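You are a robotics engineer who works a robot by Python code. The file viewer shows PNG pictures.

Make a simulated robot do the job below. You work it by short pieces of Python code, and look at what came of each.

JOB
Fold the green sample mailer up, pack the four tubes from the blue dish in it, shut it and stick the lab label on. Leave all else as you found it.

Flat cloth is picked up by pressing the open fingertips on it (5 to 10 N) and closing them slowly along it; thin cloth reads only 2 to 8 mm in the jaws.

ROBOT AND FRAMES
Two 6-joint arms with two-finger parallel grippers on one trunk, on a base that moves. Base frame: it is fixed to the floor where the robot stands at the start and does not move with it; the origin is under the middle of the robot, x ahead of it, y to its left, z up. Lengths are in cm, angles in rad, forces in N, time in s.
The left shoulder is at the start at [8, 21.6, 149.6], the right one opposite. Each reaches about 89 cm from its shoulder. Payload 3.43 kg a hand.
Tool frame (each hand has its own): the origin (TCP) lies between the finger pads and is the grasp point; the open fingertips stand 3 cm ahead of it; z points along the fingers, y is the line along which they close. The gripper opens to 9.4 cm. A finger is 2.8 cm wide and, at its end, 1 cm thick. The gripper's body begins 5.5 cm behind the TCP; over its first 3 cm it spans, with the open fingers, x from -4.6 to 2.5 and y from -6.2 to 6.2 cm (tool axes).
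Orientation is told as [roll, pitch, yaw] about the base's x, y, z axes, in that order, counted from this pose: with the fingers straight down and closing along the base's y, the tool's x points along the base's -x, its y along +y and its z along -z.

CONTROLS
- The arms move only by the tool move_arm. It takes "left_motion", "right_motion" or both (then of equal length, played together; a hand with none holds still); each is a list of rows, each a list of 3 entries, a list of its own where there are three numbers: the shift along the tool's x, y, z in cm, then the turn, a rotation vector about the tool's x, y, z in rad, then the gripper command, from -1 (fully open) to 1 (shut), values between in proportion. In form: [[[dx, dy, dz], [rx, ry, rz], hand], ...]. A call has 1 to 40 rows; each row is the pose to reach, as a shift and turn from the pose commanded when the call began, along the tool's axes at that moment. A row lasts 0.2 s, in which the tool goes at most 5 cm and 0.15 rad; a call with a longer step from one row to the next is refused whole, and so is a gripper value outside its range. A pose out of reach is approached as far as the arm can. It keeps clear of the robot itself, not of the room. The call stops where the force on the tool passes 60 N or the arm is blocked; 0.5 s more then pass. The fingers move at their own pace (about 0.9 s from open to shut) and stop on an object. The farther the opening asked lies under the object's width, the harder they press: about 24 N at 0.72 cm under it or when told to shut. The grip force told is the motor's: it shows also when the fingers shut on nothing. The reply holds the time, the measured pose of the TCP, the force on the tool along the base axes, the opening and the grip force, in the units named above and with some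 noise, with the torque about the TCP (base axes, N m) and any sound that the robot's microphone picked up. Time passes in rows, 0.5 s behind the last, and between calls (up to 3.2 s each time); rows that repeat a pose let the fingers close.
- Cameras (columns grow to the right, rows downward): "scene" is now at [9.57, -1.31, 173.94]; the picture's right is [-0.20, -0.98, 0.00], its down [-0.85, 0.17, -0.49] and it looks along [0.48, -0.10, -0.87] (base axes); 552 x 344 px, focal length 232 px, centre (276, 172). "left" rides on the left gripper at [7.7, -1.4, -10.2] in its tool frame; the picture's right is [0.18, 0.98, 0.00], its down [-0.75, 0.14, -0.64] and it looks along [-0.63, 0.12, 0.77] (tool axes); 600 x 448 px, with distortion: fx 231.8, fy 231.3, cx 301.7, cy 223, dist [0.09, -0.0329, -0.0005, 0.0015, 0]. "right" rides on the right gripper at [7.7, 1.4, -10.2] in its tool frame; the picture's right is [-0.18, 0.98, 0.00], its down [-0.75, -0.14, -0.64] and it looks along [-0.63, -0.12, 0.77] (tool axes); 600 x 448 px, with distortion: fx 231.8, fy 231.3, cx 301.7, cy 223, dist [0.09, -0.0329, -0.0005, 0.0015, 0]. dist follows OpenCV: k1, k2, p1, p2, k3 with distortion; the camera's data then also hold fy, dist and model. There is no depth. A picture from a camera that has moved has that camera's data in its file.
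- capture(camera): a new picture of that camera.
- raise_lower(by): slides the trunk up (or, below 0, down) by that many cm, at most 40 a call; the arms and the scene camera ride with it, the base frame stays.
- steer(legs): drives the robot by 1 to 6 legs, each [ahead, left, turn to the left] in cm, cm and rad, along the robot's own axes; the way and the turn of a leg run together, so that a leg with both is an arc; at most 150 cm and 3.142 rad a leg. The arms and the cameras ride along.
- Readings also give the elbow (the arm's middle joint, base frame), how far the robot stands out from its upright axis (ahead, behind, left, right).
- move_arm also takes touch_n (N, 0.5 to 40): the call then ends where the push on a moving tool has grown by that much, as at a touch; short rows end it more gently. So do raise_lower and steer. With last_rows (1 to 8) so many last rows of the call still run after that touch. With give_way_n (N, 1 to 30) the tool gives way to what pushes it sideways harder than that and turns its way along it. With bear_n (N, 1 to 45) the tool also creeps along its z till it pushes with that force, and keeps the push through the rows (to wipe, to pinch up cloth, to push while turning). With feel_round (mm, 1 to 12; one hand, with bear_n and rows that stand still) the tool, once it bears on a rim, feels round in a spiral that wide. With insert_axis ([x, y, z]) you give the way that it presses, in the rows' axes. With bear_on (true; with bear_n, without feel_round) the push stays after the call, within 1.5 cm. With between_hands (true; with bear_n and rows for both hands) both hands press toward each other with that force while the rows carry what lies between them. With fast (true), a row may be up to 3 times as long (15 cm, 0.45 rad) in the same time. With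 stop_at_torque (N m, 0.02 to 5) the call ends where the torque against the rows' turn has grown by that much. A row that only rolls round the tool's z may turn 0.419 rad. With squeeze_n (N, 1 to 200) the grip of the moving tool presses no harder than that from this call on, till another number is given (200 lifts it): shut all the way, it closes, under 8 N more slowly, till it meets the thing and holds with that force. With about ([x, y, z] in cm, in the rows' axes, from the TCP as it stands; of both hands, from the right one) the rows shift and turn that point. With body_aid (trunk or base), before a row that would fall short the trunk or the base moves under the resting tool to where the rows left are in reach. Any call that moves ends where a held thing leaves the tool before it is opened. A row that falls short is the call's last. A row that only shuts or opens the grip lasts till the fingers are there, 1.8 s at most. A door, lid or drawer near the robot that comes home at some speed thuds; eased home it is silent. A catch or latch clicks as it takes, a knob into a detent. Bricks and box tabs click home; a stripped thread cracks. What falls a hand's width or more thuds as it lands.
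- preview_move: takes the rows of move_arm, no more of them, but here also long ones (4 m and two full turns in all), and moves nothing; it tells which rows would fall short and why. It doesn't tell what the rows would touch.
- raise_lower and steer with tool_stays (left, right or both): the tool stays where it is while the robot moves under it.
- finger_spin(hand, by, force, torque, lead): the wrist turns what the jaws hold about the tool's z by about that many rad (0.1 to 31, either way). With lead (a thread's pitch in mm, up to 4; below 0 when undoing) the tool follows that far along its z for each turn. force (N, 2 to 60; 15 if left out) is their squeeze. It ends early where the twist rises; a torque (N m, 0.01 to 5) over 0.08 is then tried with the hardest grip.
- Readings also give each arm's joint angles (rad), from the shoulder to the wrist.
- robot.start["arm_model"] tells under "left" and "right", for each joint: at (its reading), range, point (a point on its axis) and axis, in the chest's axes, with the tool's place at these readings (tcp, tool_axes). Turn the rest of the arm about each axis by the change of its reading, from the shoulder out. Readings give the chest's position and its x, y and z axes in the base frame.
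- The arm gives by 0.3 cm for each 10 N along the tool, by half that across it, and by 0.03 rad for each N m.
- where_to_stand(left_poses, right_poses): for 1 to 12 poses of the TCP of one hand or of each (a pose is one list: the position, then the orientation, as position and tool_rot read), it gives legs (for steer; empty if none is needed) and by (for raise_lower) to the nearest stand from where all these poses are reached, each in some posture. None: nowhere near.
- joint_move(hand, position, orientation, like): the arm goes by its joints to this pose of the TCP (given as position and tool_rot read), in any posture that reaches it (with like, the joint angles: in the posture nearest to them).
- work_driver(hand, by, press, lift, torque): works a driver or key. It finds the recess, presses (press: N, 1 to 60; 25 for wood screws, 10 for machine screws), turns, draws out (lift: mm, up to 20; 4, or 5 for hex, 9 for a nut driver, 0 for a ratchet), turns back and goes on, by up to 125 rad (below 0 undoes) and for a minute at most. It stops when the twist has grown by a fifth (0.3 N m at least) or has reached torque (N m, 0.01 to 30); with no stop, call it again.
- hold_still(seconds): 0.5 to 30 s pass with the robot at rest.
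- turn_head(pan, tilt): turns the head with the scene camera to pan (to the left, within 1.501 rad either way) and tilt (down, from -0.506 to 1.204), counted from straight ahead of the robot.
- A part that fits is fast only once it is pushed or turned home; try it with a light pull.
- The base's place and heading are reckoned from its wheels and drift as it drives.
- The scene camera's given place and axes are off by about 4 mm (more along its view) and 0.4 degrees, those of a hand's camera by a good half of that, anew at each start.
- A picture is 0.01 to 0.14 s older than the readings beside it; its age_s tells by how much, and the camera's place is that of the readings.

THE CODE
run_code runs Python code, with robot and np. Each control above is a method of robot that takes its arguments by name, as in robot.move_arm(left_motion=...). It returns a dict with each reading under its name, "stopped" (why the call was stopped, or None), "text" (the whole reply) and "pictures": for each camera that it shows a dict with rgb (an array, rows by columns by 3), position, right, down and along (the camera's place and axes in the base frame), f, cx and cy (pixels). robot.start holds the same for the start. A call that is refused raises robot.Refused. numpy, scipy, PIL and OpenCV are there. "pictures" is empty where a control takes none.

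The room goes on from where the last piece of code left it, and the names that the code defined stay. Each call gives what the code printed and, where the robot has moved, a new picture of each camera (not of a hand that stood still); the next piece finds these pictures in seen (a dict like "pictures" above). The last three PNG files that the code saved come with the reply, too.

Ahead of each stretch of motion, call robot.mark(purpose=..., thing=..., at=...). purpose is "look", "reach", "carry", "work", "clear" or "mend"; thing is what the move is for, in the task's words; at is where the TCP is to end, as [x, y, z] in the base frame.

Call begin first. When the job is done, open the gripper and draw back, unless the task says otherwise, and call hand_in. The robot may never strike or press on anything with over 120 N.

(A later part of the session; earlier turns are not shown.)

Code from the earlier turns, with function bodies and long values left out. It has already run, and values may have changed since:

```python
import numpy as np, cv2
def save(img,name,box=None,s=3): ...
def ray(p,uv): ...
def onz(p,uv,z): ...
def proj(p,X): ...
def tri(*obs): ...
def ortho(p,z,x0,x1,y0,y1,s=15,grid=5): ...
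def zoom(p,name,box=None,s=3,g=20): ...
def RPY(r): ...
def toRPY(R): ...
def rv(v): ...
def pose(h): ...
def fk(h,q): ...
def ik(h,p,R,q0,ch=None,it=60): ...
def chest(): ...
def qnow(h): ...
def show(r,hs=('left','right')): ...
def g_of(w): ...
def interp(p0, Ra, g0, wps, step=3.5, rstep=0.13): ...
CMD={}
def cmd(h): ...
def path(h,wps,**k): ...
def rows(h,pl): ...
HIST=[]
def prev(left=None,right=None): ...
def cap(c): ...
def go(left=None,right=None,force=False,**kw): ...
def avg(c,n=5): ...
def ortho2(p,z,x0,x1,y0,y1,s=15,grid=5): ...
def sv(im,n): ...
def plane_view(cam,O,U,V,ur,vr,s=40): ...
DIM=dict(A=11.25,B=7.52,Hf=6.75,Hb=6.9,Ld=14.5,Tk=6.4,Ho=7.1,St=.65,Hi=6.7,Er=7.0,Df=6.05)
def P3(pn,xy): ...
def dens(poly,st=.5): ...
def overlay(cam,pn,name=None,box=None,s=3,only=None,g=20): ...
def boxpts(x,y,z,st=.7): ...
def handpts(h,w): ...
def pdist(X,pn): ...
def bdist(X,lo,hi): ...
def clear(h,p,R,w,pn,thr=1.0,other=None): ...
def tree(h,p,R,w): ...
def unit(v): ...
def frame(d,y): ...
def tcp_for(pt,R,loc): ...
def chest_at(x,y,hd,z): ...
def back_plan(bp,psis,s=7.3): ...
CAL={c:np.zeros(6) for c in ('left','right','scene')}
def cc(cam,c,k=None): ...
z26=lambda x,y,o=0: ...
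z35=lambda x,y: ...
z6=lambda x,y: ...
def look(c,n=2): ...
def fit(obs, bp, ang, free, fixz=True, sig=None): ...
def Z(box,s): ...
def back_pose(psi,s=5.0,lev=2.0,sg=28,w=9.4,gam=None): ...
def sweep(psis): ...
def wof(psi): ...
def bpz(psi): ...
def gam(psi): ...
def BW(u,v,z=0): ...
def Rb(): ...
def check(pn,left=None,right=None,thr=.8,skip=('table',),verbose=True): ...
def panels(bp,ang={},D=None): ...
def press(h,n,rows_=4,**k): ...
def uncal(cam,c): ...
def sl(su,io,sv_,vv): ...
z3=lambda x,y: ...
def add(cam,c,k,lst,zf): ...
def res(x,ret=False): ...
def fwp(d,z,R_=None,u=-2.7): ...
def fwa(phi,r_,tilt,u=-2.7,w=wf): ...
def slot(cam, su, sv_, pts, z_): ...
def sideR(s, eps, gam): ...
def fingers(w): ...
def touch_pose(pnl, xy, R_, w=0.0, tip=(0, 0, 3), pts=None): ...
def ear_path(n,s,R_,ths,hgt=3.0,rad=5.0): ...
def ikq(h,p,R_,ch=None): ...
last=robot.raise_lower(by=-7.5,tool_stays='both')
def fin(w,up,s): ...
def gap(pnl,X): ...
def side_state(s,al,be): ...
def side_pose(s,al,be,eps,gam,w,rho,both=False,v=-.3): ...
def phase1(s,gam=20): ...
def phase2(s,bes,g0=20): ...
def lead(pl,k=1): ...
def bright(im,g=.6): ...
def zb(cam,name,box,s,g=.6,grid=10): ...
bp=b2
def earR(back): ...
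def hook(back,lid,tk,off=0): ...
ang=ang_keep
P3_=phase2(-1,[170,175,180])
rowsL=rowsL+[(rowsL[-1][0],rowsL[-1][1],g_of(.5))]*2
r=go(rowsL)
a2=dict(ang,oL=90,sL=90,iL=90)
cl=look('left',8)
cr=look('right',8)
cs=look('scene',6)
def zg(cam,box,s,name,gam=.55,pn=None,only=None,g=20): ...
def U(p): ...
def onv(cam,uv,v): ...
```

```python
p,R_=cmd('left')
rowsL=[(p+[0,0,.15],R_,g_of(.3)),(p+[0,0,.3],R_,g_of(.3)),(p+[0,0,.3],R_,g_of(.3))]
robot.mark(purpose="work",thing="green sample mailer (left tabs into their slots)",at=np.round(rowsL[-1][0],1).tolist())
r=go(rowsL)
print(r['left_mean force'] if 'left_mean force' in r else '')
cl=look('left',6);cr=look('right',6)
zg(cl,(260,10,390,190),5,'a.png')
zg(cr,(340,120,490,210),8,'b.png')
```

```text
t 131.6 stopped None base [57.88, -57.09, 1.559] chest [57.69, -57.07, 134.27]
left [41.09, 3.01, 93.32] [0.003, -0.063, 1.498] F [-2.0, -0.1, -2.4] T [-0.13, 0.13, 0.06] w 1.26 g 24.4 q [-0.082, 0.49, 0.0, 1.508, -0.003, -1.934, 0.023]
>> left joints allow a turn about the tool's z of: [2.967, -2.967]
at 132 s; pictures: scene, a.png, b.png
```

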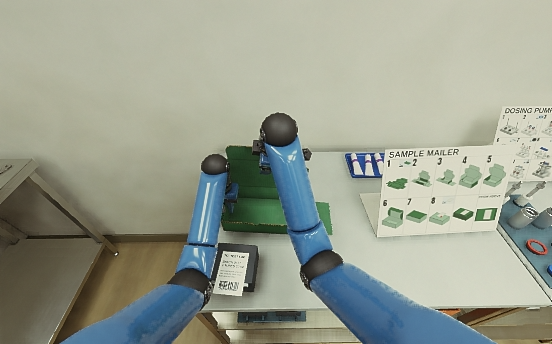

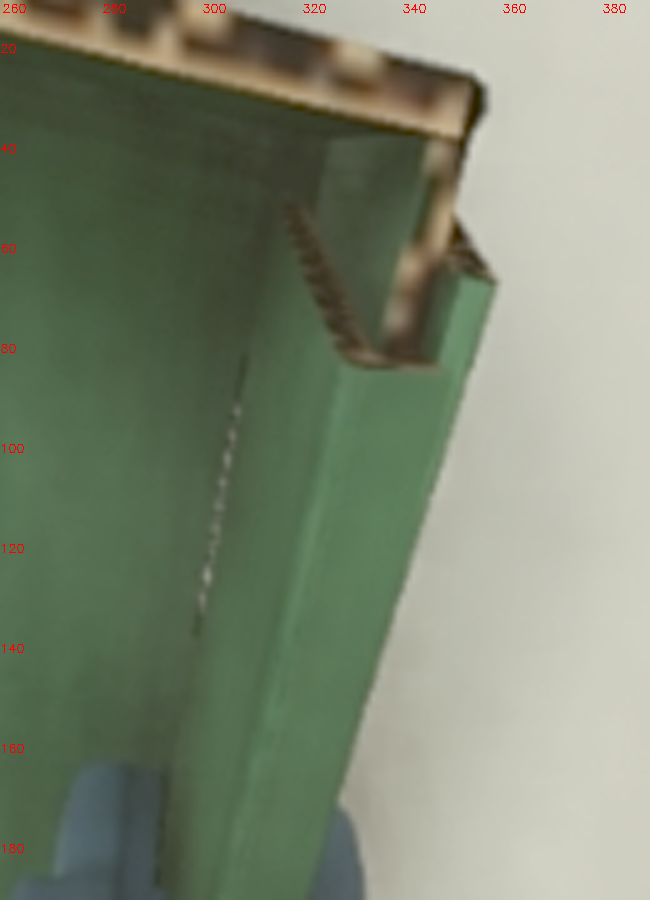

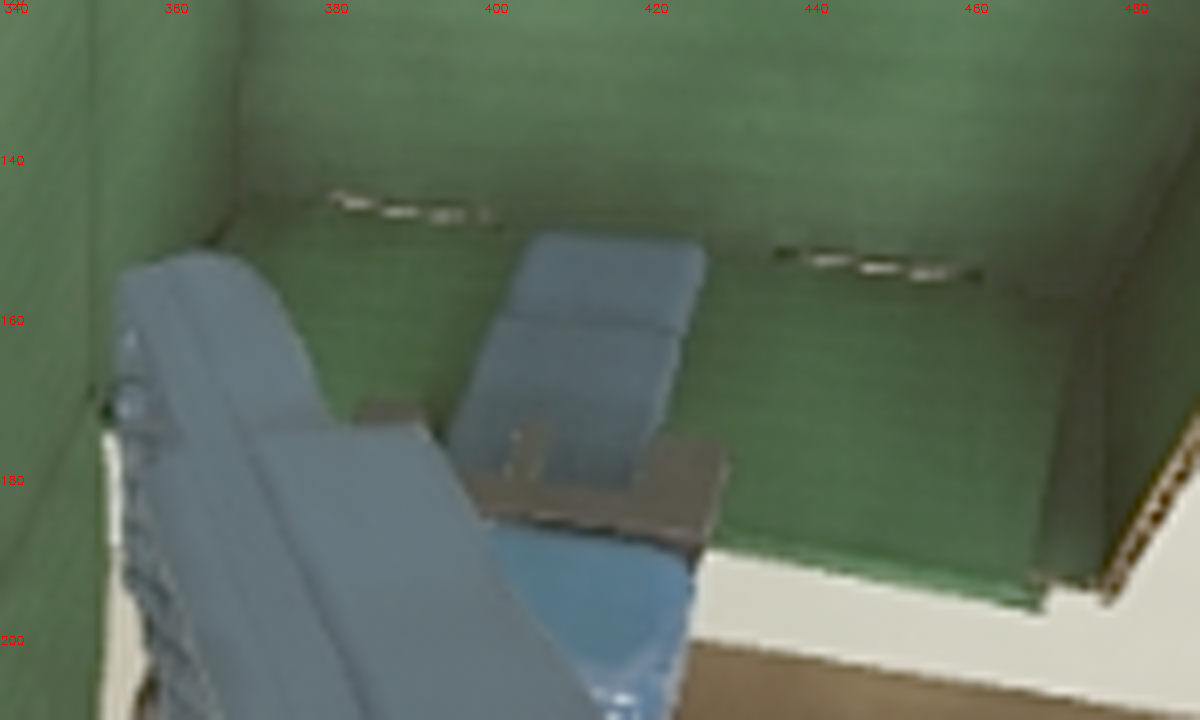

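```python
print(DIM)
print([ (h_['clock'],l) for h_ in HIST for l in h_['text'].split('\n') if 'sound' in l.lower() or 'click' in l.lower() or 'hear' in l.lower()])
print([(h_['clock'],h_['left_width'],h_['left_grip_force'],h_['right_width'],h_['right_grip_force']) for h_ in HIST if min(h_['left_width'],h_['right_width'])<1.5])
cl=look('left',16)
pL,RL=pose('left')
T_=lambda X:(RL.T@(X-pL))
for nm,uv,z in (('slot a',(305.8,81),88.35),('slot b',(295.6,137),88.35),('tab a',(304.2,91),88.35),('tab b',(296.6,132),88.35),('foot corner',(313.3,51.5),88.45),('strip in',(324.5,82),95.2),('strip out',(344.5,83),95.35),('outer corner',(356,66.3),95.2)):
    X=onz(cl,uv,z);print(nm,U(X).round(2),T_(X).round(2))
zg(cl,(255,130,350,275),8,'a.png')
zg(cl,(285,25,365,145),10,'b.png',gam=.5)
```

```text
{'A': 11.52, 'B': 7.43, 'Hf': 6.9, 'Hb': 6.95, 'Ld': 14.5, 'Tk': np.float64(6.3943282850588545), 'Ho': 6.98, 'St': 0.66, 'Hi': 6.7, 'Er': 6.83, 'Df': 6.03, 'h': -0.12, 'ea': 0.24, 'l': 10.38, 'k': 10.04}
[]
[(101.5, 0.0, 19.0, 3.51, 0.0), (104.1, 0.0, 19.1, 3.49, 0.1), (107.1, 0.0, 18.8, 3.49, 0.2), (108.3, 0.0, 19.4, 3.49, 0.0), (111.8, 0.0, 19.0, 3.49, 0.0), (113.1, 0.0, 18.3, 3.49, 0.0), (129.8, 1.3, 23.8, 7.04, 0.3), (131.6, 1.26, 24.4, 7.03, 1.1)]
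slot a [-10.4   -5.48   0.13] [ 5.2  -0.89  4.65]
slot b [-10.37  -2.41   0.13] [ 2.13 -0.94  4.84]
tab a [-10.41  -5.01   0.13] [ 4.72 -0.89  4.68]
tab b [-10.38  -2.73   0.13] [ 2.45 -0.93  4.82]
foot corner [-10.52  -6.78   0.23] [ 6.48 -0.78  4.47]
strip in [-10.61  -7.07   6.98] [ 6.34 -0.66 -2.29]
strip out [-11.15  -7.17   7.13] [ 6.44 -0.12 -2.44]
outer corner [-11.36  -7.57   6.98] [ 6.84  0.09 -2.32]
at 132 s; pictures: a.png, b.png
```

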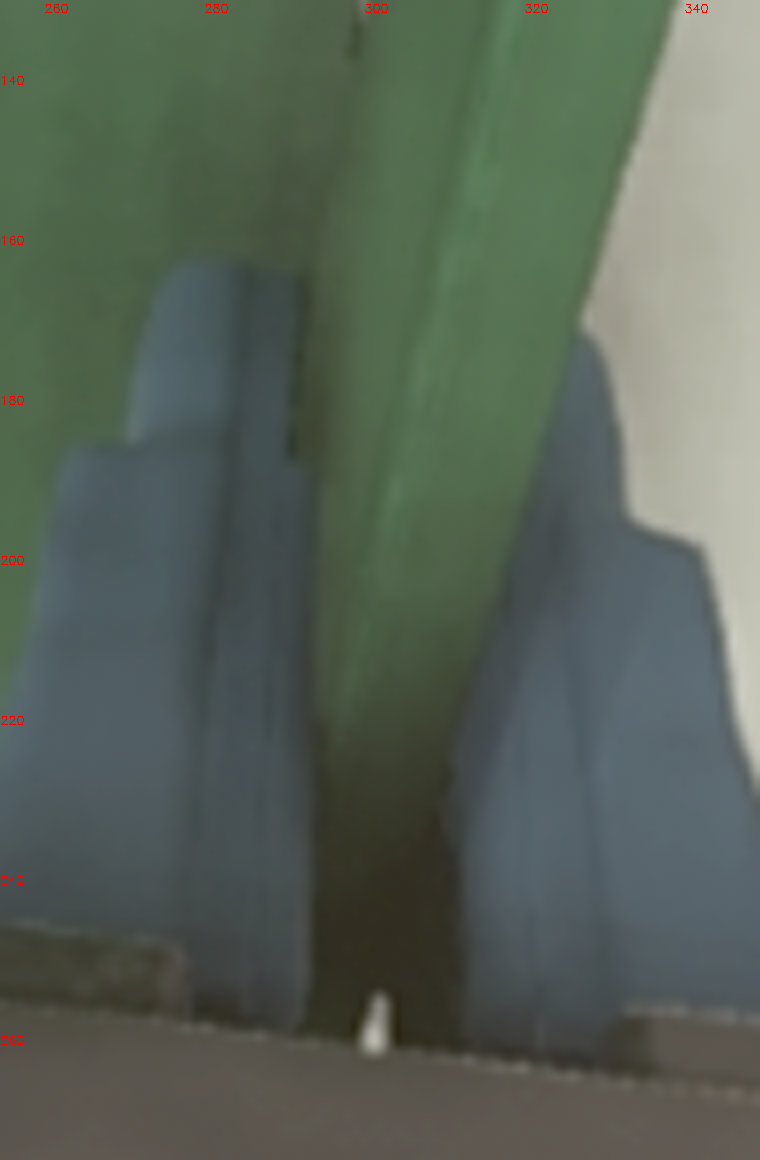

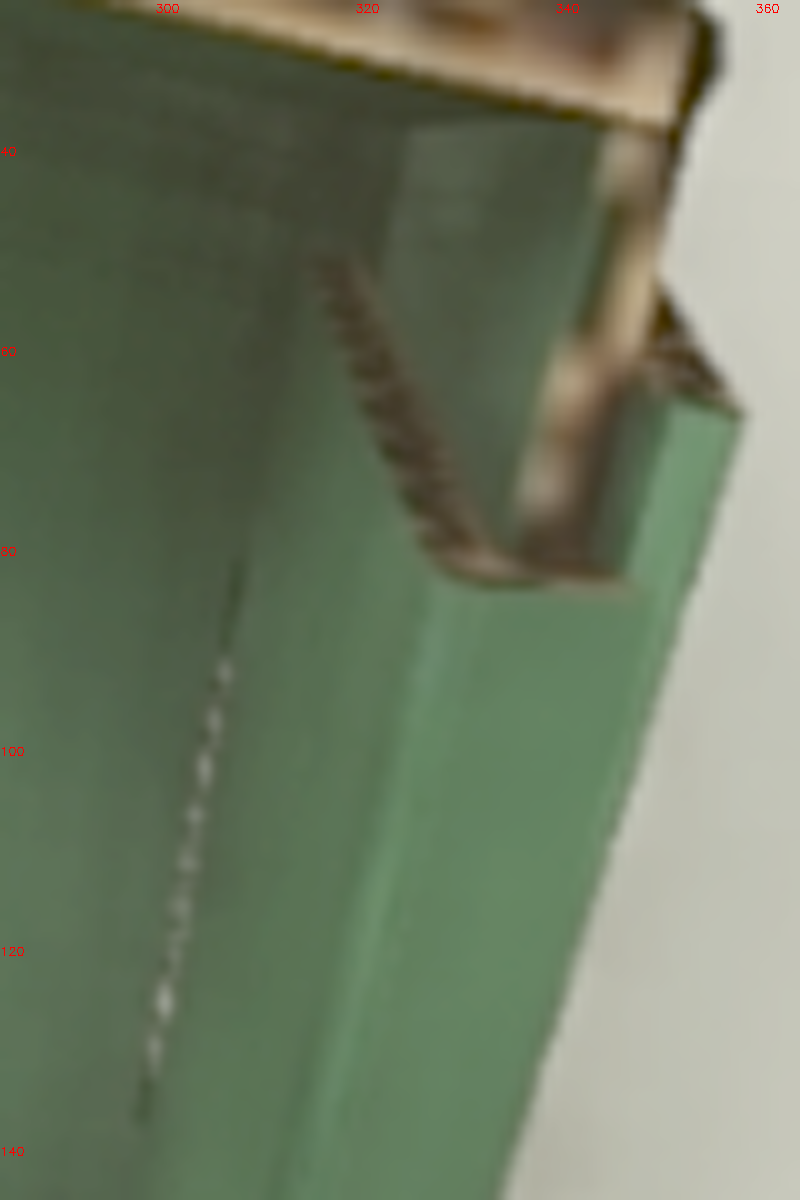

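```python
c=dict(cl);c['rgb']=(255*(cl['rgb']/255.)**.45).clip(0,255).astype(np.uint8)
box=(255,150,350,275);s=9
im=overlay(c,{},None,box=box,s=s)
for y in (-.63,.63):
    for z in np.arange(-5,3.01,.5):
        u,v=proj(cl,pL+RL@np.array([1.4,y,z]))[0]
        cv2.circle(im,(int((u-box[0]+.5)*s),int((v-box[1]+.5)*s)),3,(255,0,255) if z!=-2.5 else (255,255,0),-1)
sv(im,'a.png')
# earlier frame with empty fingers, for the pad outline
for h_ in HIST[::-1]:
    if h_['pictures'] and 'left' in h_['pictures']: print(h_['clock'],h_['left_width'],end='; ')
print(CAL)
```

```text
{'left': array([ 0.023,  0.058,  0.09 ,  0.002, -0.   ,  0.001]), 'right': array([ 0.105,  0.052, -0.321, -0.01 ,  0.003, -0.002]), 'scene': array([ 0.101,  0.116, -0.125, -0.002,  0.002,  0.003])}
at 132 s; pictures: a.png
```

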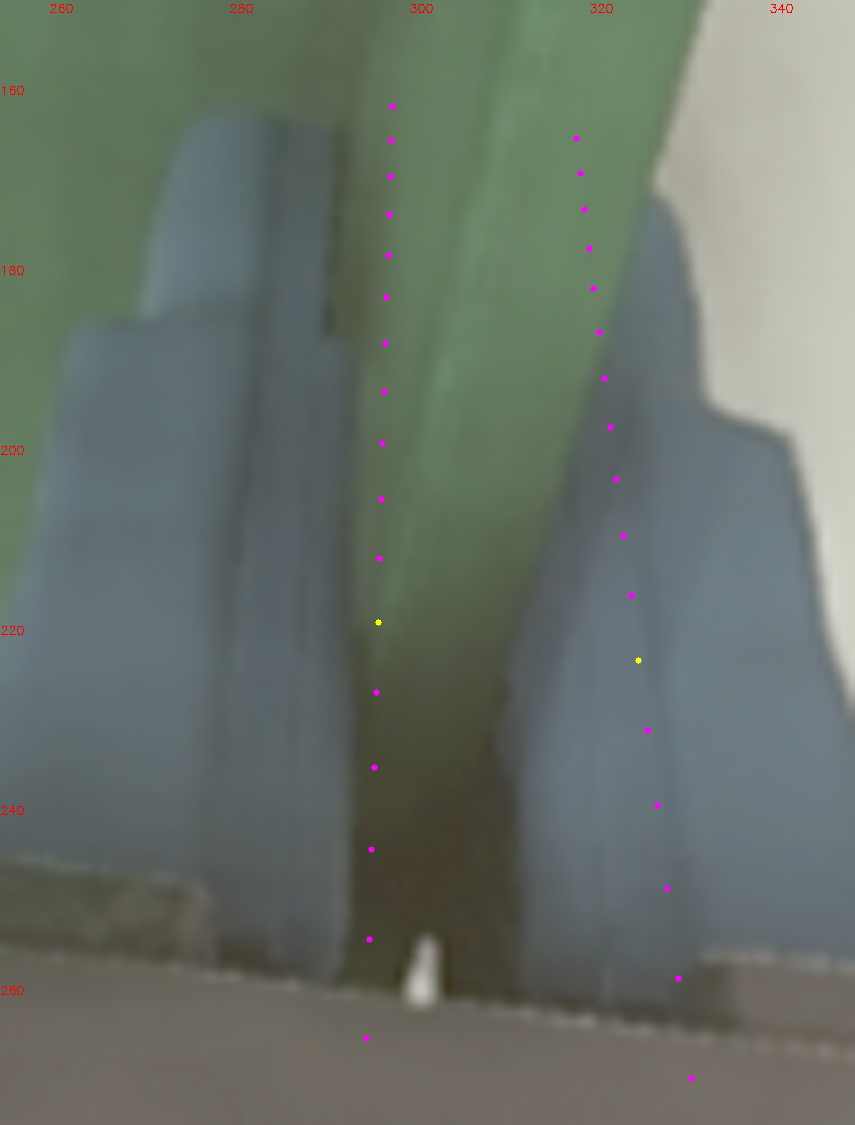

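```python
def onplane(cam,uv,p0,n):
    o,d=ray(cam,uv);return o+d*((p0-o)@n)/(d@n)
zb_=Z((285,25,365,145),10)
vv=Rb()[:,1]
def show_(nm,xy,v):
    X=onplane(cl,zb_(*xy),BW(0,v),vv);print(nm,U(X).round(2),T_(X).round(2))
for v in (-7.4,-7.55):
    show_('outer top',(742,412),v);show_('outer low',(662,285),v)
for v in (-6.95,-7.1):
    show_('inner face top',(425,560),v);show_('inner face low',(310,265),v);show_('inner back top',(487,545),v);show_('inner back low',(357,258),v)
for nm,xy,z in (('ear foot a',(408,130),88.45),('ear foot b',(380,275),88.55),('ear top in',(605,130),95.0),('ear top out',(668,135),95.0),('ear top in b',(512,540),95.1),('ear top out b',(590,545),95.1),('outer inner-face top',(672,395),95.1),('outer top',(742,412),95.1)):
    X=onz(cl,zb_(*xy),z);print(nm,U(X).round(2),T_(X).round(2))
print(U(cl['position']))
c=dict(cl);c['rgb']=(255*(cl['rgb']/255.)**.4).clip(0,255).astype(np.uint8)
overlay(c,{},'a.png',box=(0,0,380,280),s=3)
```

```text
outer top [-11.73  -7.4    5.59] [ 6.76  0.46 -0.92]
outer low [-11.8   -7.4    3.27] [6.9  0.52 1.4 ]
outer top [-11.5   -7.55   6.65] [ 6.84  0.23 -1.98]
outer low [-11.55  -7.55   4.6 ] [6.97 0.28 0.06]
inner face top [-10.77  -6.95   6.18] [ 6.28 -0.51 -1.48]
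inner face low [-10.55  -6.95   1.24] [ 6.59 -0.73  3.45]
inner back top [-11.    -6.95   5.8 ] [ 6.3  -0.27 -1.1 ]
inner back low [-10.8   -6.95   0.73] [ 6.62 -0.49  3.96]
inner face top [-10.67  -7.1    6.91] [ 6.38 -0.6  -2.22]
inner face low [-10.48  -7.1    2.4 ] [ 6.67 -0.8   2.28]
inner back top [-10.89  -7.1    6.57] [ 6.4  -0.38 -1.88]
inner back low [-10.71  -7.1    1.93] [ 6.69 -0.58  2.75]
ear foot a [-10.96  -7.39   0.23] [ 7.09 -0.33  4.43]
ear foot b [-10.96  -6.86   0.33] [ 6.55 -0.33  4.37]
ear top in [-10.9   -8.07   6.78] [ 7.36 -0.37 -2.15]
ear top out [-11.06  -8.09   6.78] [ 7.38 -0.2  -2.15]
ear top in b [-10.91  -7.18   6.88] [ 6.47 -0.36 -2.19]
ear top out b [-11.13  -7.21   6.88] [ 6.49 -0.13 -2.19]
outer inner-face top [-11.24  -7.59   6.88] [ 6.86 -0.02 -2.22]
outer top [-11.45  -7.58   6.88] [ 6.86  0.18 -2.22]
[-9.7   -8.696 14.735]
at 132 s; pictures: a.png
```

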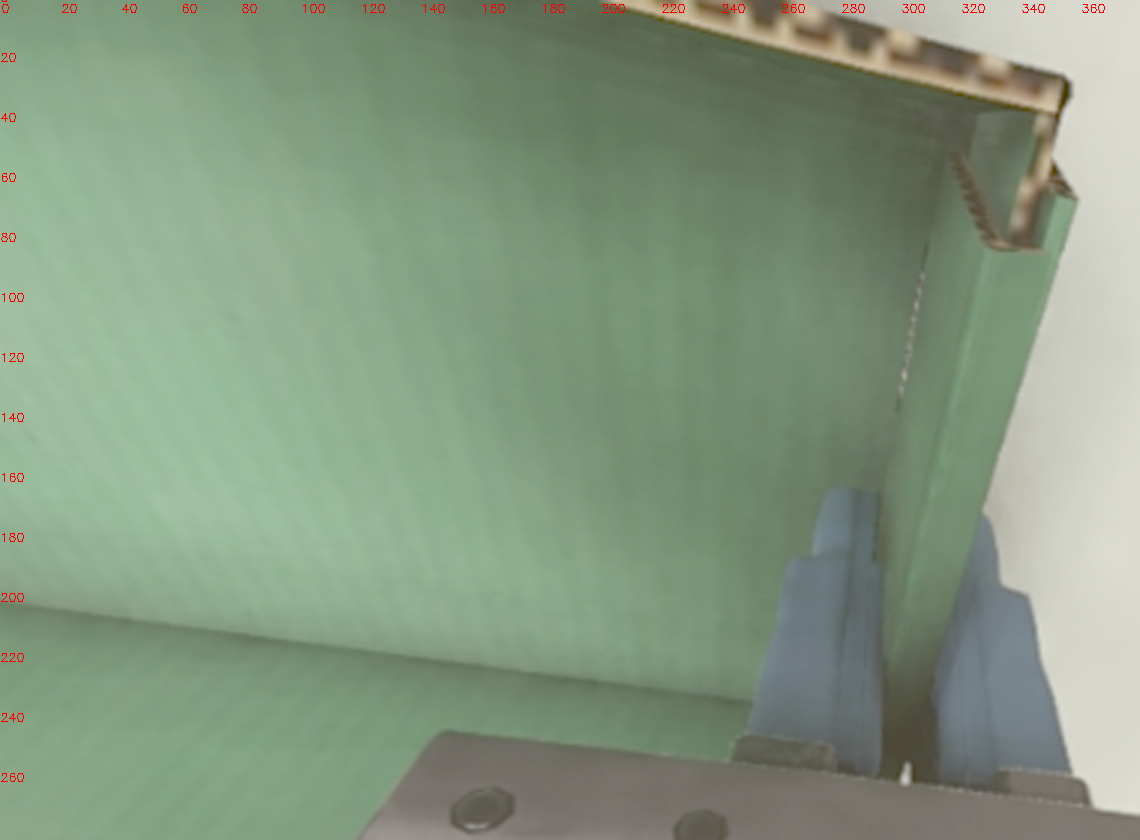

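```python
p,R_=cmd('left');print(p)
rowsL=[(p+[0,0,-d],R_,1.0) for d in (.15,.35,.6,.85,1.1,1.35,1.6)]
robot.mark(purpose="work",thing="green sample mailer (left tabs into their slots)",at=np.round(rowsL[-1][0],1).tolist())
r=go(rowsL,squeeze_n=12)
cl=look('left',6);cr=look('right',6)
zg(cl,(285,25,365,145),9,'a.png',gam=.5)
zg(cr,(340,120,490,210),8,'b.png')
```

```text
[41.21   3.087 93.253]
!! left off by [ 0.24 -0.12  1.33]
t 133.4 stopped None base [57.88, -57.09, 1.559] chest [57.78, -57.51, 134.29]
left [41.45, 2.97, 92.98] [0.002, -0.083, 1.494] F [-1.1, -0.9, 18.2] T [-0.01, 0.0, 0.04] w 1.32 g 13.4 q [-0.084, 0.483, 0.0, 1.499, -0.003, -1.902, 0.017]
>> left joints allow a turn about the tool's z of: [2.967, -2.967]
at 133 s; pictures: scene, left, a.png, b.png
```

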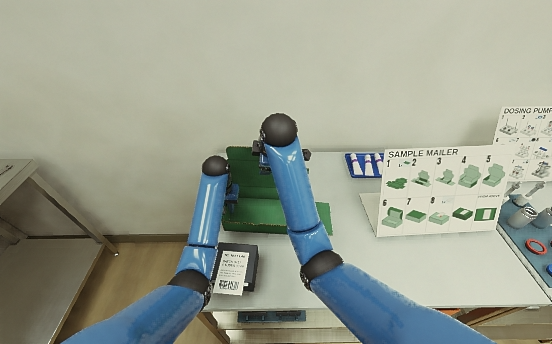

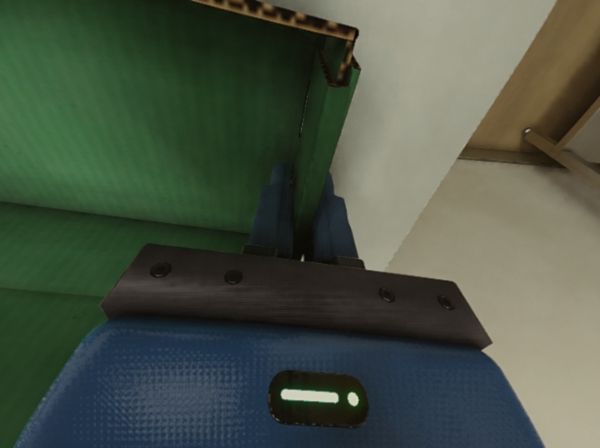

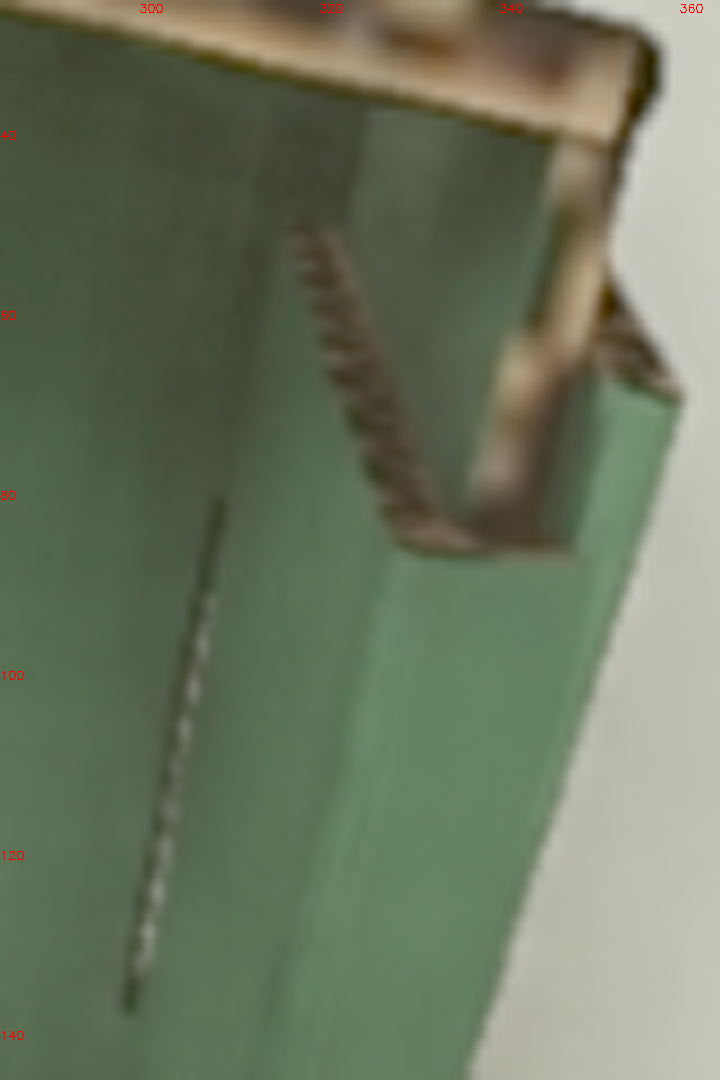

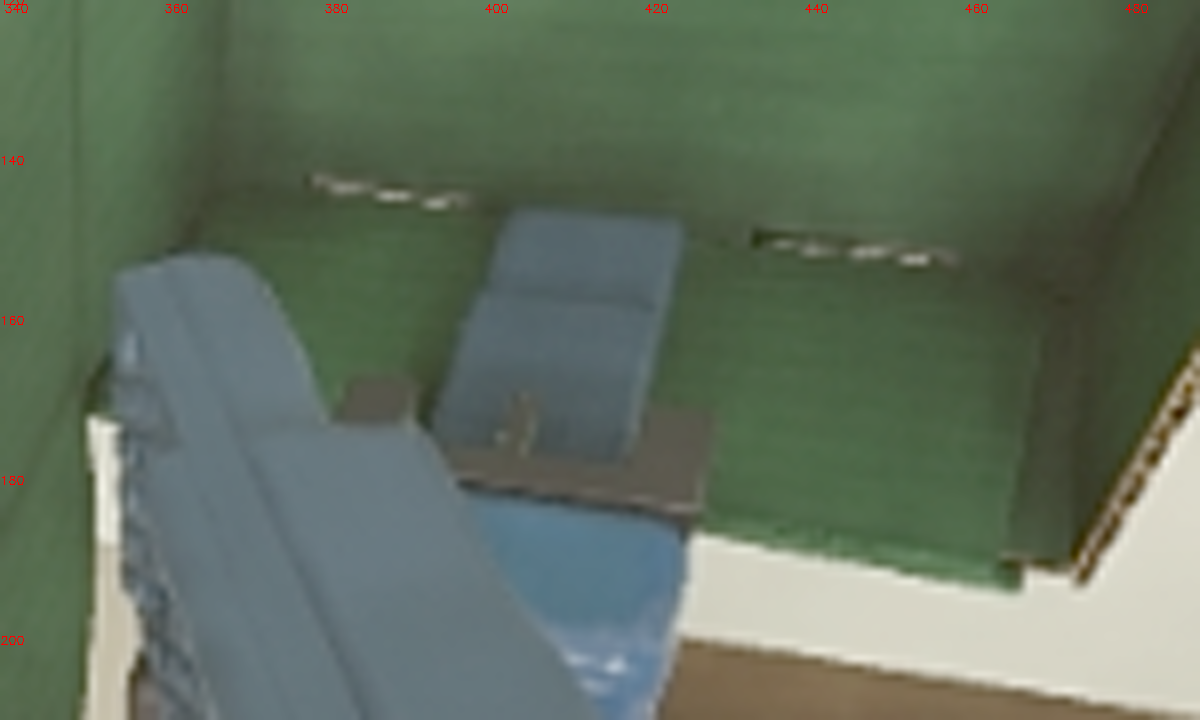

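```python
CMD['left']=(p+[0,0,-1.6],R_)
rowsL=[(p+[0,0,-1.6],R_,1.0)]*3
print(rows('left',rowsL))
```

```text
[[[0.0, 0.0, 0.0], [0.0, 0.0, 0.0], 1.0], [[0.0, 0.0, 0.0], [0.0, 0.0, 0.0], 1.0], [[0.0, 0.0, 0.0], [0.0, 0.0, 0.0], 1.0]]
at 133 s; pictures: none, as the robot has not moved
```

```python
r=go(rowsL,squeeze_n=6)
cl=look('left',6);cr=look('right',6)
zg(cl,(275,25,375,165),7,'a.png',gam=.5)
zg(cr,(340,120,490,210),8,'b.png')
```

```text
!! left off by [ 0.08 -0.06  0.72]
t 134.2 stopped None base [57.89, -57.09, 1.557] chest [57.66, -57.24, 134.27]
left [41.29, 3.03, 92.37] [0.002, -0.077, 1.49] F [-1.1, -0.2, 9.7] T [-0.03, -0.05, 0.01] w 1.35 g 7.3 q [-0.084, 0.48, 0.0, 1.492, -0.003, -1.895, 0.017]
>> left joints allow a turn about the tool's z of: [2.967, -2.967]
at 134 s; pictures: scene, left, a.png, b.png
```

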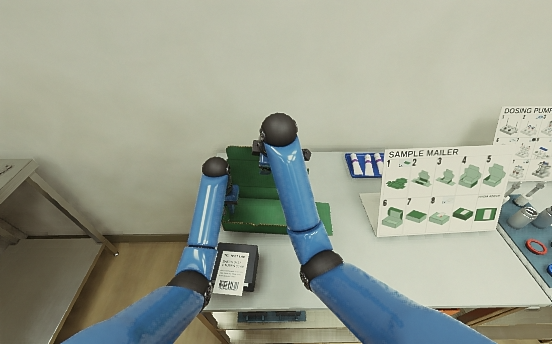

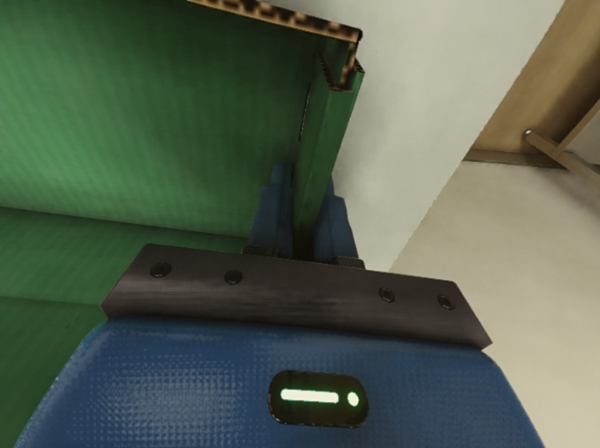

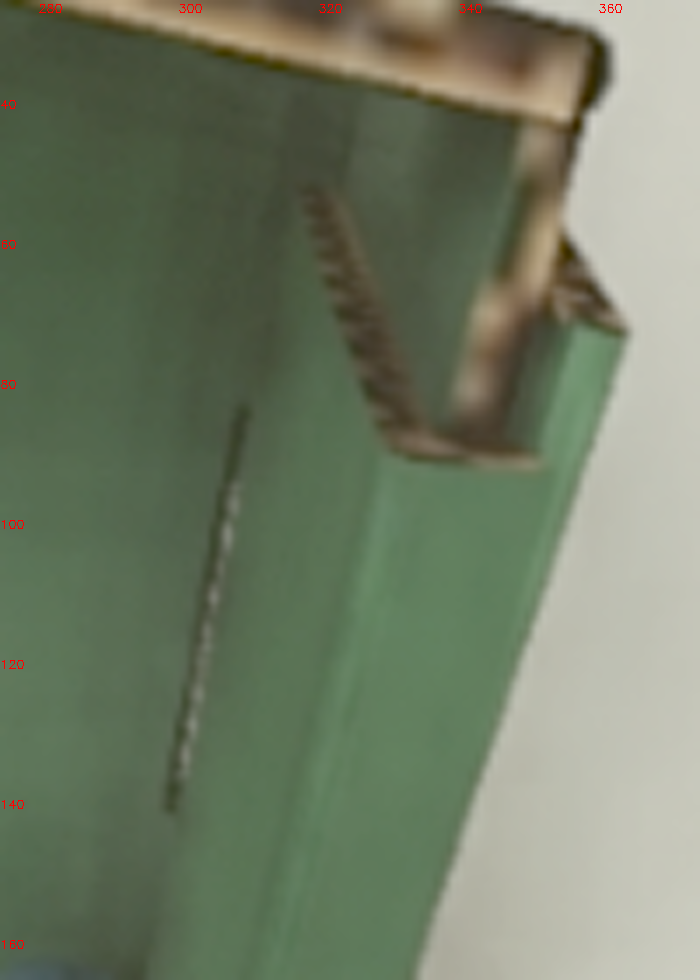

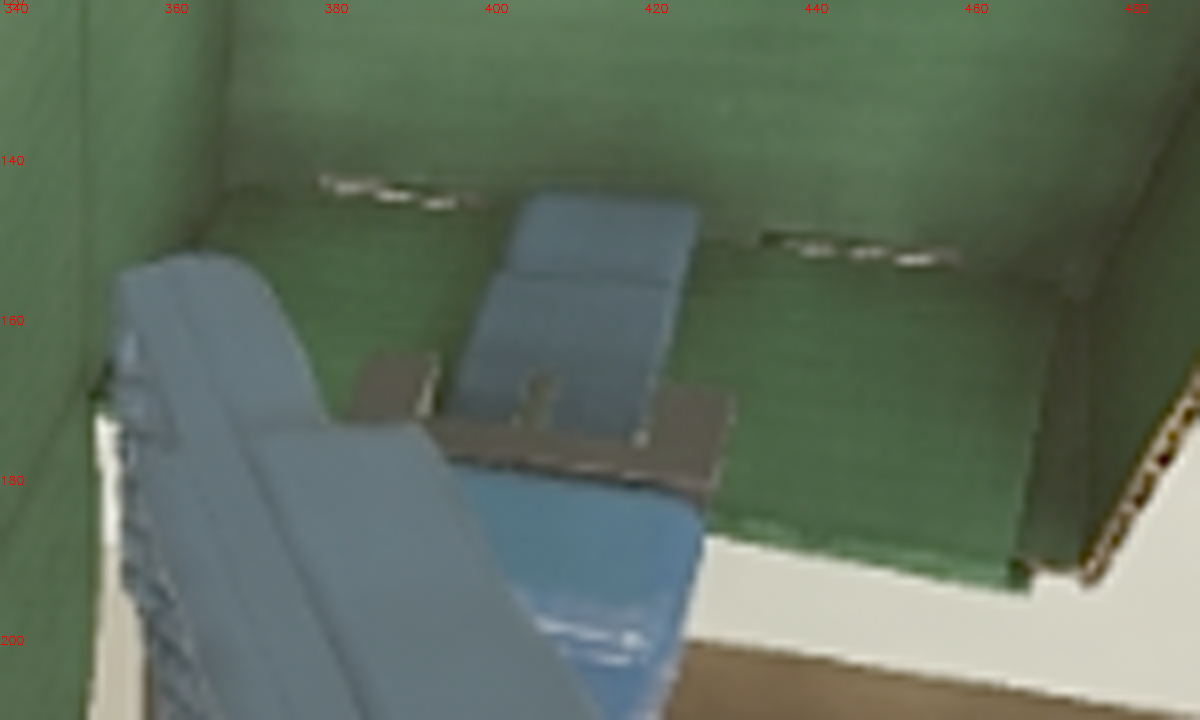

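```python
CMD['left']=(p+[0,0,-1.6],R_)
rowsL=[(p+[0,0,-1.3],R_,g_of(2.2)),(p+[0,0,-1.3],R_,g_of(3.0)),(p+[0,0,-1.3],R_,g_of(3.0))]
robot.mark(purpose="look",thing="green sample mailer (do the left tabs hold)",at=np.round(rowsL[-1][0],1).tolist())
r=go(rowsL,squeeze_n=200)
cl=look('left',6);cr=look('right',6)
zg(cl,(255,25,385,185),6,'a.png',gam=.5)
zg(cr,(340,120,490,210),8,'b.png')
```

```text
t 135.5 stopped None base [57.88, -57.09, 1.559] chest [57.73, -57.22, 134.28]
left [41.35, 3.04, 92.09] [0.0, -0.068, 1.49] F [0.9, -0.1, -1.7] T [-0.03, 0.0, -0.04] w 3.06 g 0.9 q [-0.082, 0.478, 0.0, 1.487, -0.002, -1.895, 0.017]
>> left joints allow a turn about the tool's z of: [2.967, -2.967]
at 136 s; pictures: scene, left, a.png, b.png
```

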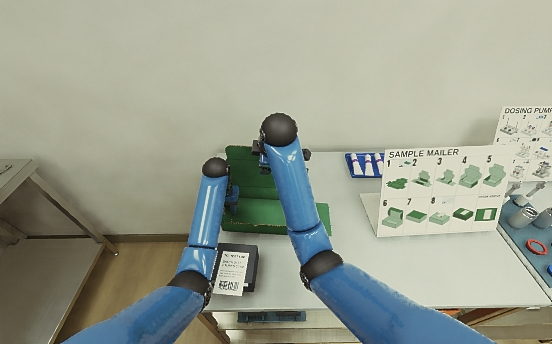

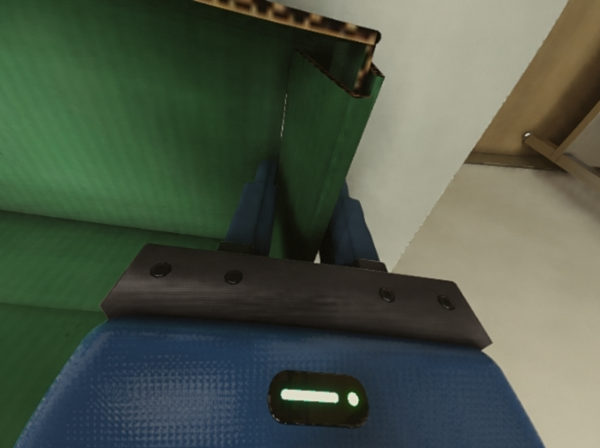

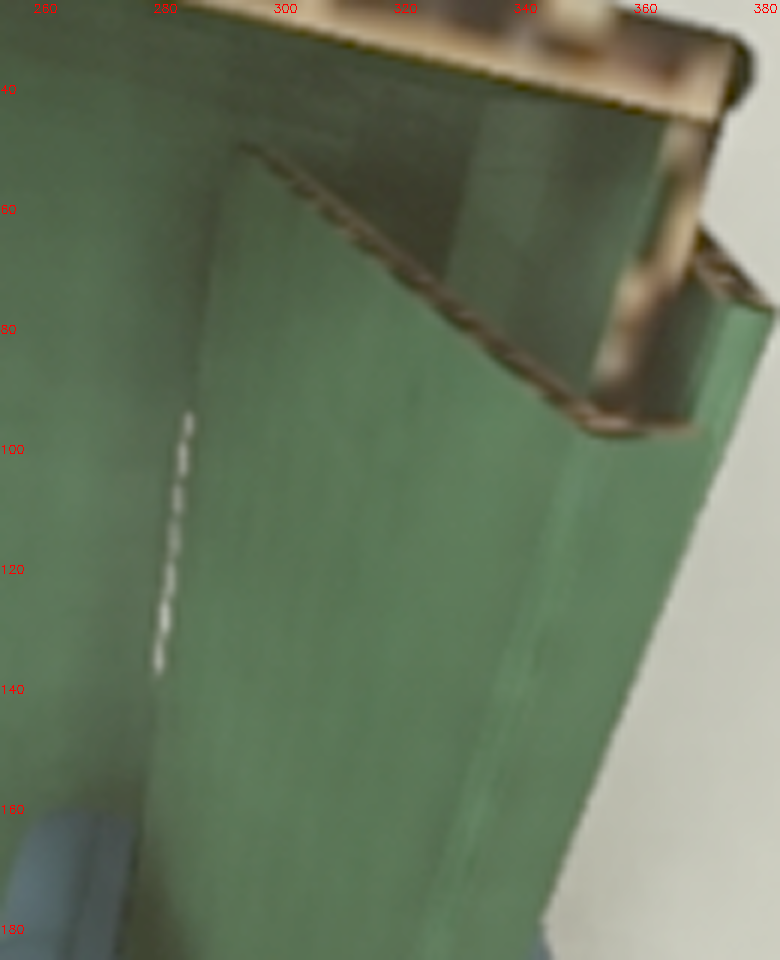

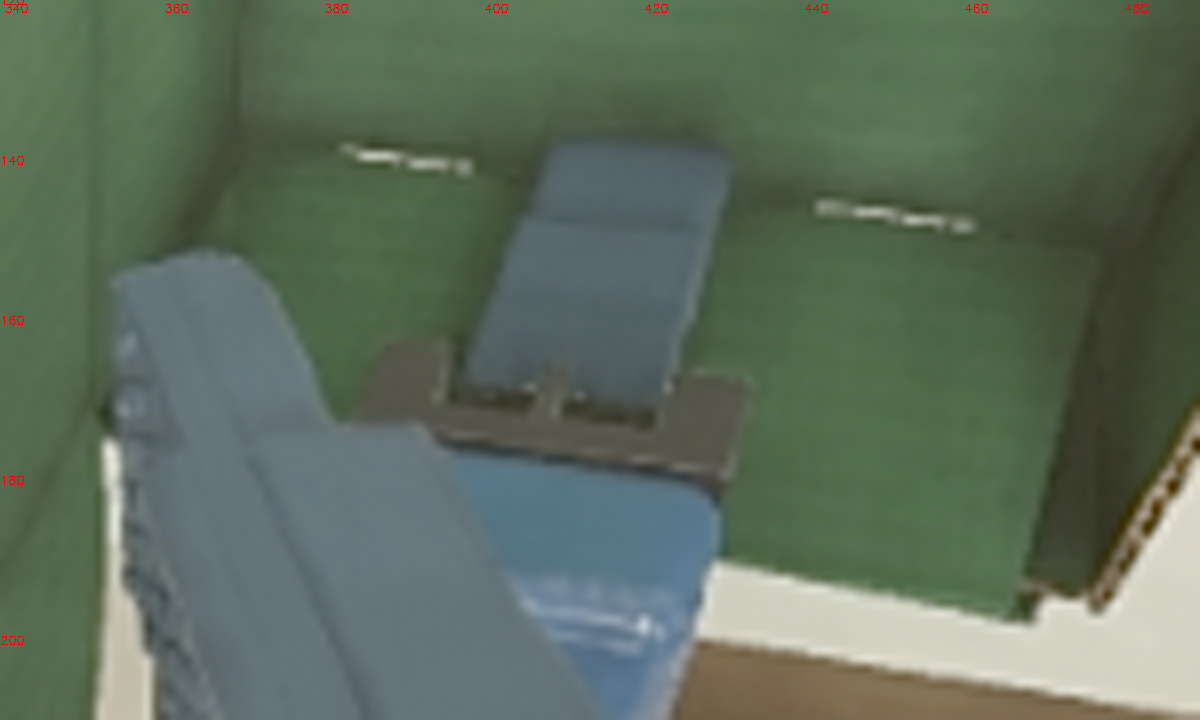

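```python
cl=look('left',12);cr=look('right',12)
def pads(cam,h,box,s,name,gam=.45):
    pL,RL=pose(h);w=last[h+'_width']
    c=dict(cam);c['rgb']=(255*(cam['rgb']/255.)**gam).clip(0,255).astype(np.uint8)
    im=overlay(c,{},None,box=box,s=s)
    for y in (-w/2,w/2):
      for x in (1.4,-1.4):
        for z in np.arange(-5,3.01,.5):
            u,v=proj(cam,pL+RL@np.array([x,y,z]))[0]
            cv2.circle(im,(int((u-box[0]+.5)*s),int((v-box[1]+.5)*s)),2,(255,0,255) if x>0 else (255,255,0),-1)
    sv(im,name)
pads(cl,'left',(225,150,385,275),7,'a.png')
pads(cr,'right',(335,140,435,255),9,'b.png')
pads(cr,'right',(165,170,265,275),9,'c.png')
```

```text
at 136 s; pictures: a.png, b.png, c.png
```

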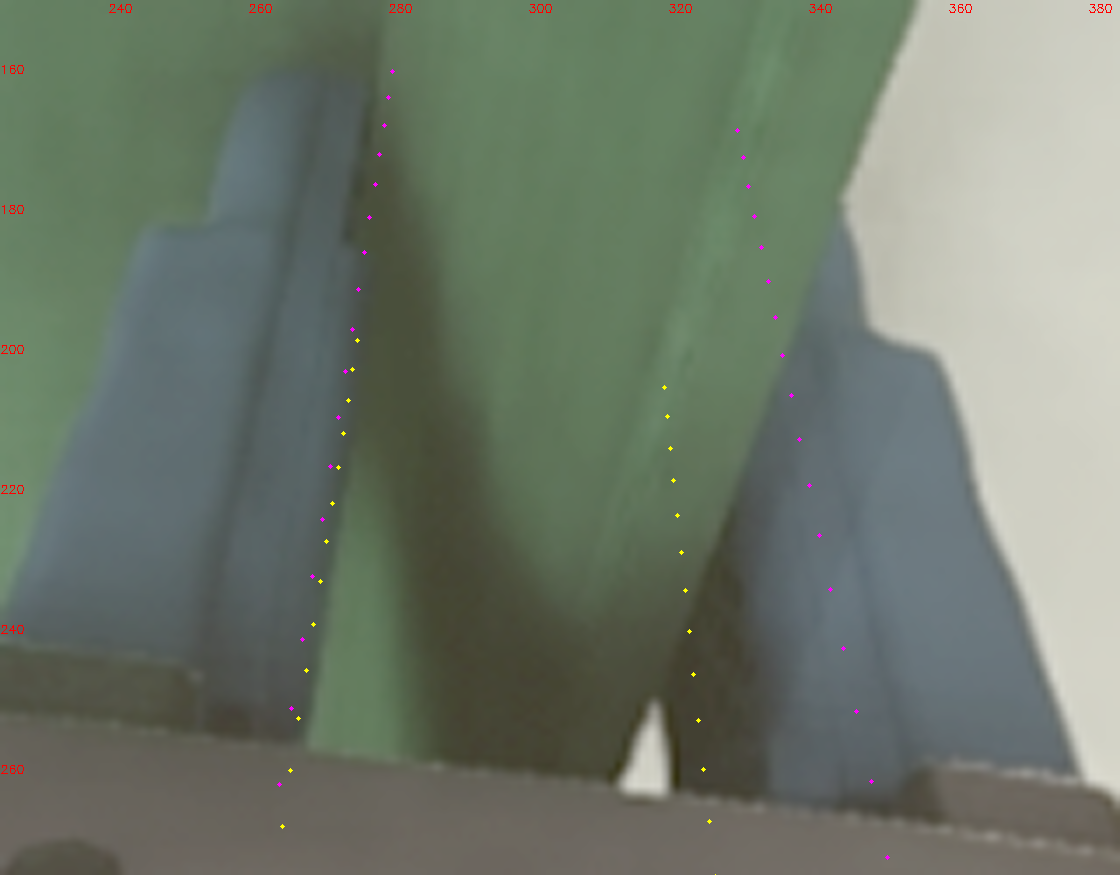

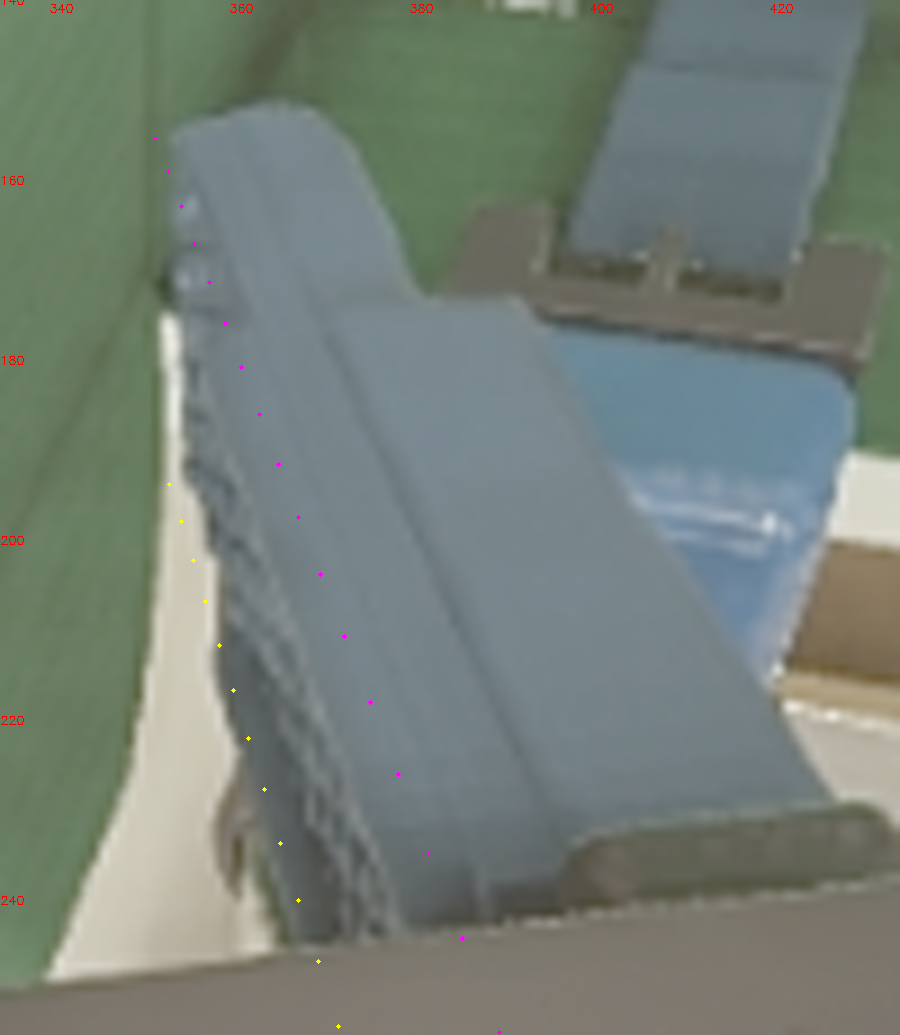

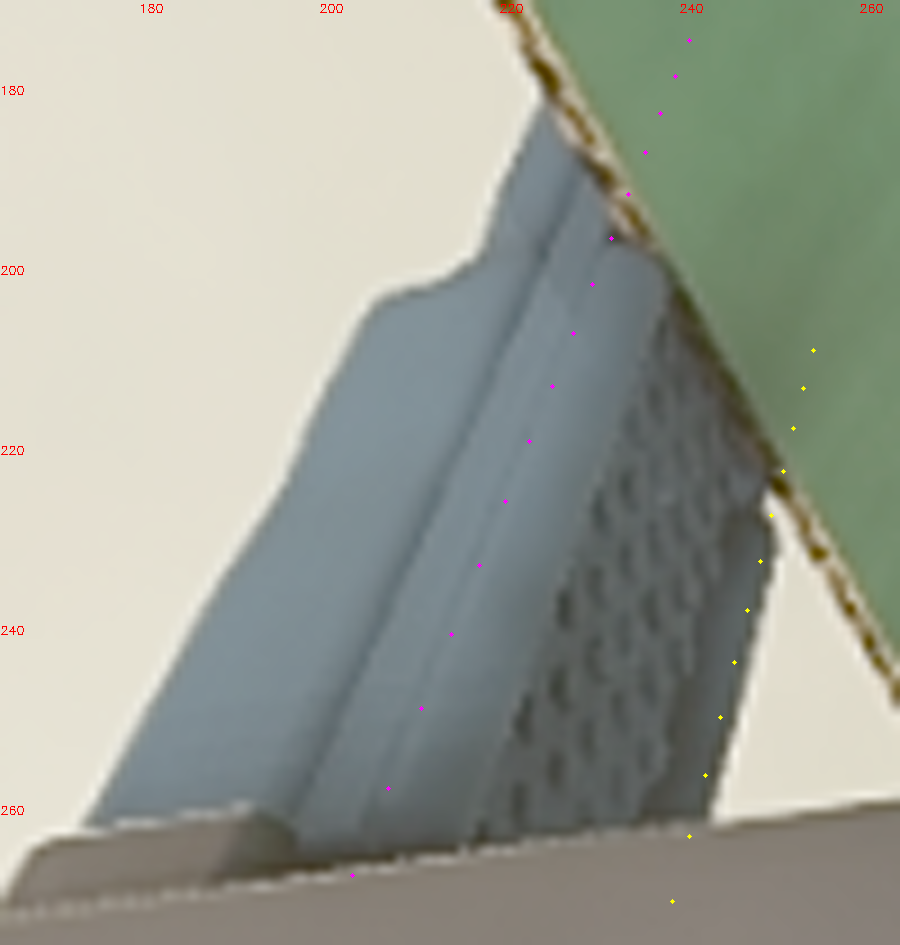

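```python
p0,R0=p+[0,0,-1.2],R_
piv=p0+[0,0,3.1]
def lean(th,dz=0):
    Q=rv(Rb()[:,1]*np.radians(th));return piv+Q@(p0-piv)+[0,0,dz],Q@R0
rowsL=[(*lean(2),g_of(2.2)),(*lean(4),g_of(1.4)),(*lean(6),g_of(.6)),(*lean(7),g_of(.2)),(*lean(7),g_of(.2))]
robot.mark(purpose="mend",thing="green sample mailer (left tabs into their slots)",at=np.round(rowsL[-1][0],1).tolist())
r=go(rowsL)
cl=look('left',6);cr=look('right',6)
zg(cl,(255,15,385,185),6,'a.png',gam=.5)
zg(cr,(340,120,490,210),8,'b.png')
```

```text
Traceback (most recent call last):
  File "code94", line 7, in <module>
    r=go(rowsL)
  File "code9", line 9, in go
    return _go(left,right,**kw)
  File "code7", line 62, in go
    r=robot.move_arm(**{h+'_motion':rows(h,v) for h,v in d.items()},**kw); last=r; HIST.append(r)
Refused: row 1 steps farther than a row can; nothing moved
at 136 s; pictures: scene
```

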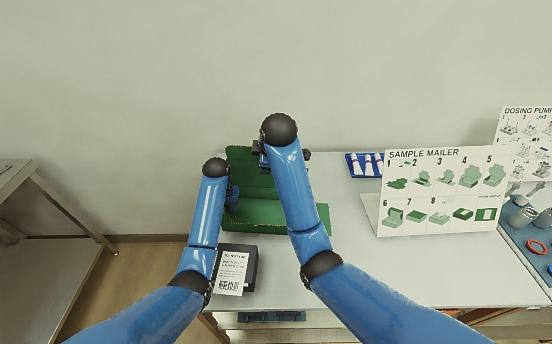

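```python
print(p,R_,cmd('left'),CMD.keys(),rowsL[0],rows('left',rowsL))
```

```text
[41.21   3.087 93.253] [[-0.077 -0.997  0.005]
 [-0.995  0.077  0.07 ]
 [-0.07  -0.    -0.998]] (array([41.35,  3.04, 92.09]), array([[ 0.986, -0.157, -0.063],
       [-0.152, -0.985,  0.079],
       [-0.075, -0.068, -0.995]])) dict_keys([]) (array([41.103,  3.096, 92.055]), array([[-0.079, -0.996, -0.029],
       [-0.994,  0.077,  0.072],
       [-0.07 ,  0.035, -0.997]]), 0.5319148936170213) [[[-0.2497, -0.0136, 0.0553], [0.0251, 0.02874, 1.49228], 0.5319148936170213], [[-0.3576, -0.0052, 0.0572], [-0.00297, 0.00272, 1.49494], 0.7021276595744681], [[-0.4655, 0.0028, 0.0552], [-0.03106, -0.02331, 1.49728], 0.8723404255319149], [[-0.5194, 0.0068, 0.0529], [-0.04511, -0.03633, 1.49832], 0.9574468085106383], [[-0.5194, 0.0068, 0.0529], [-0.04511, -0.03633, 1.49832], 0.9574468085106383]]
at 136 s; pictures: none, as the robot has not moved
```

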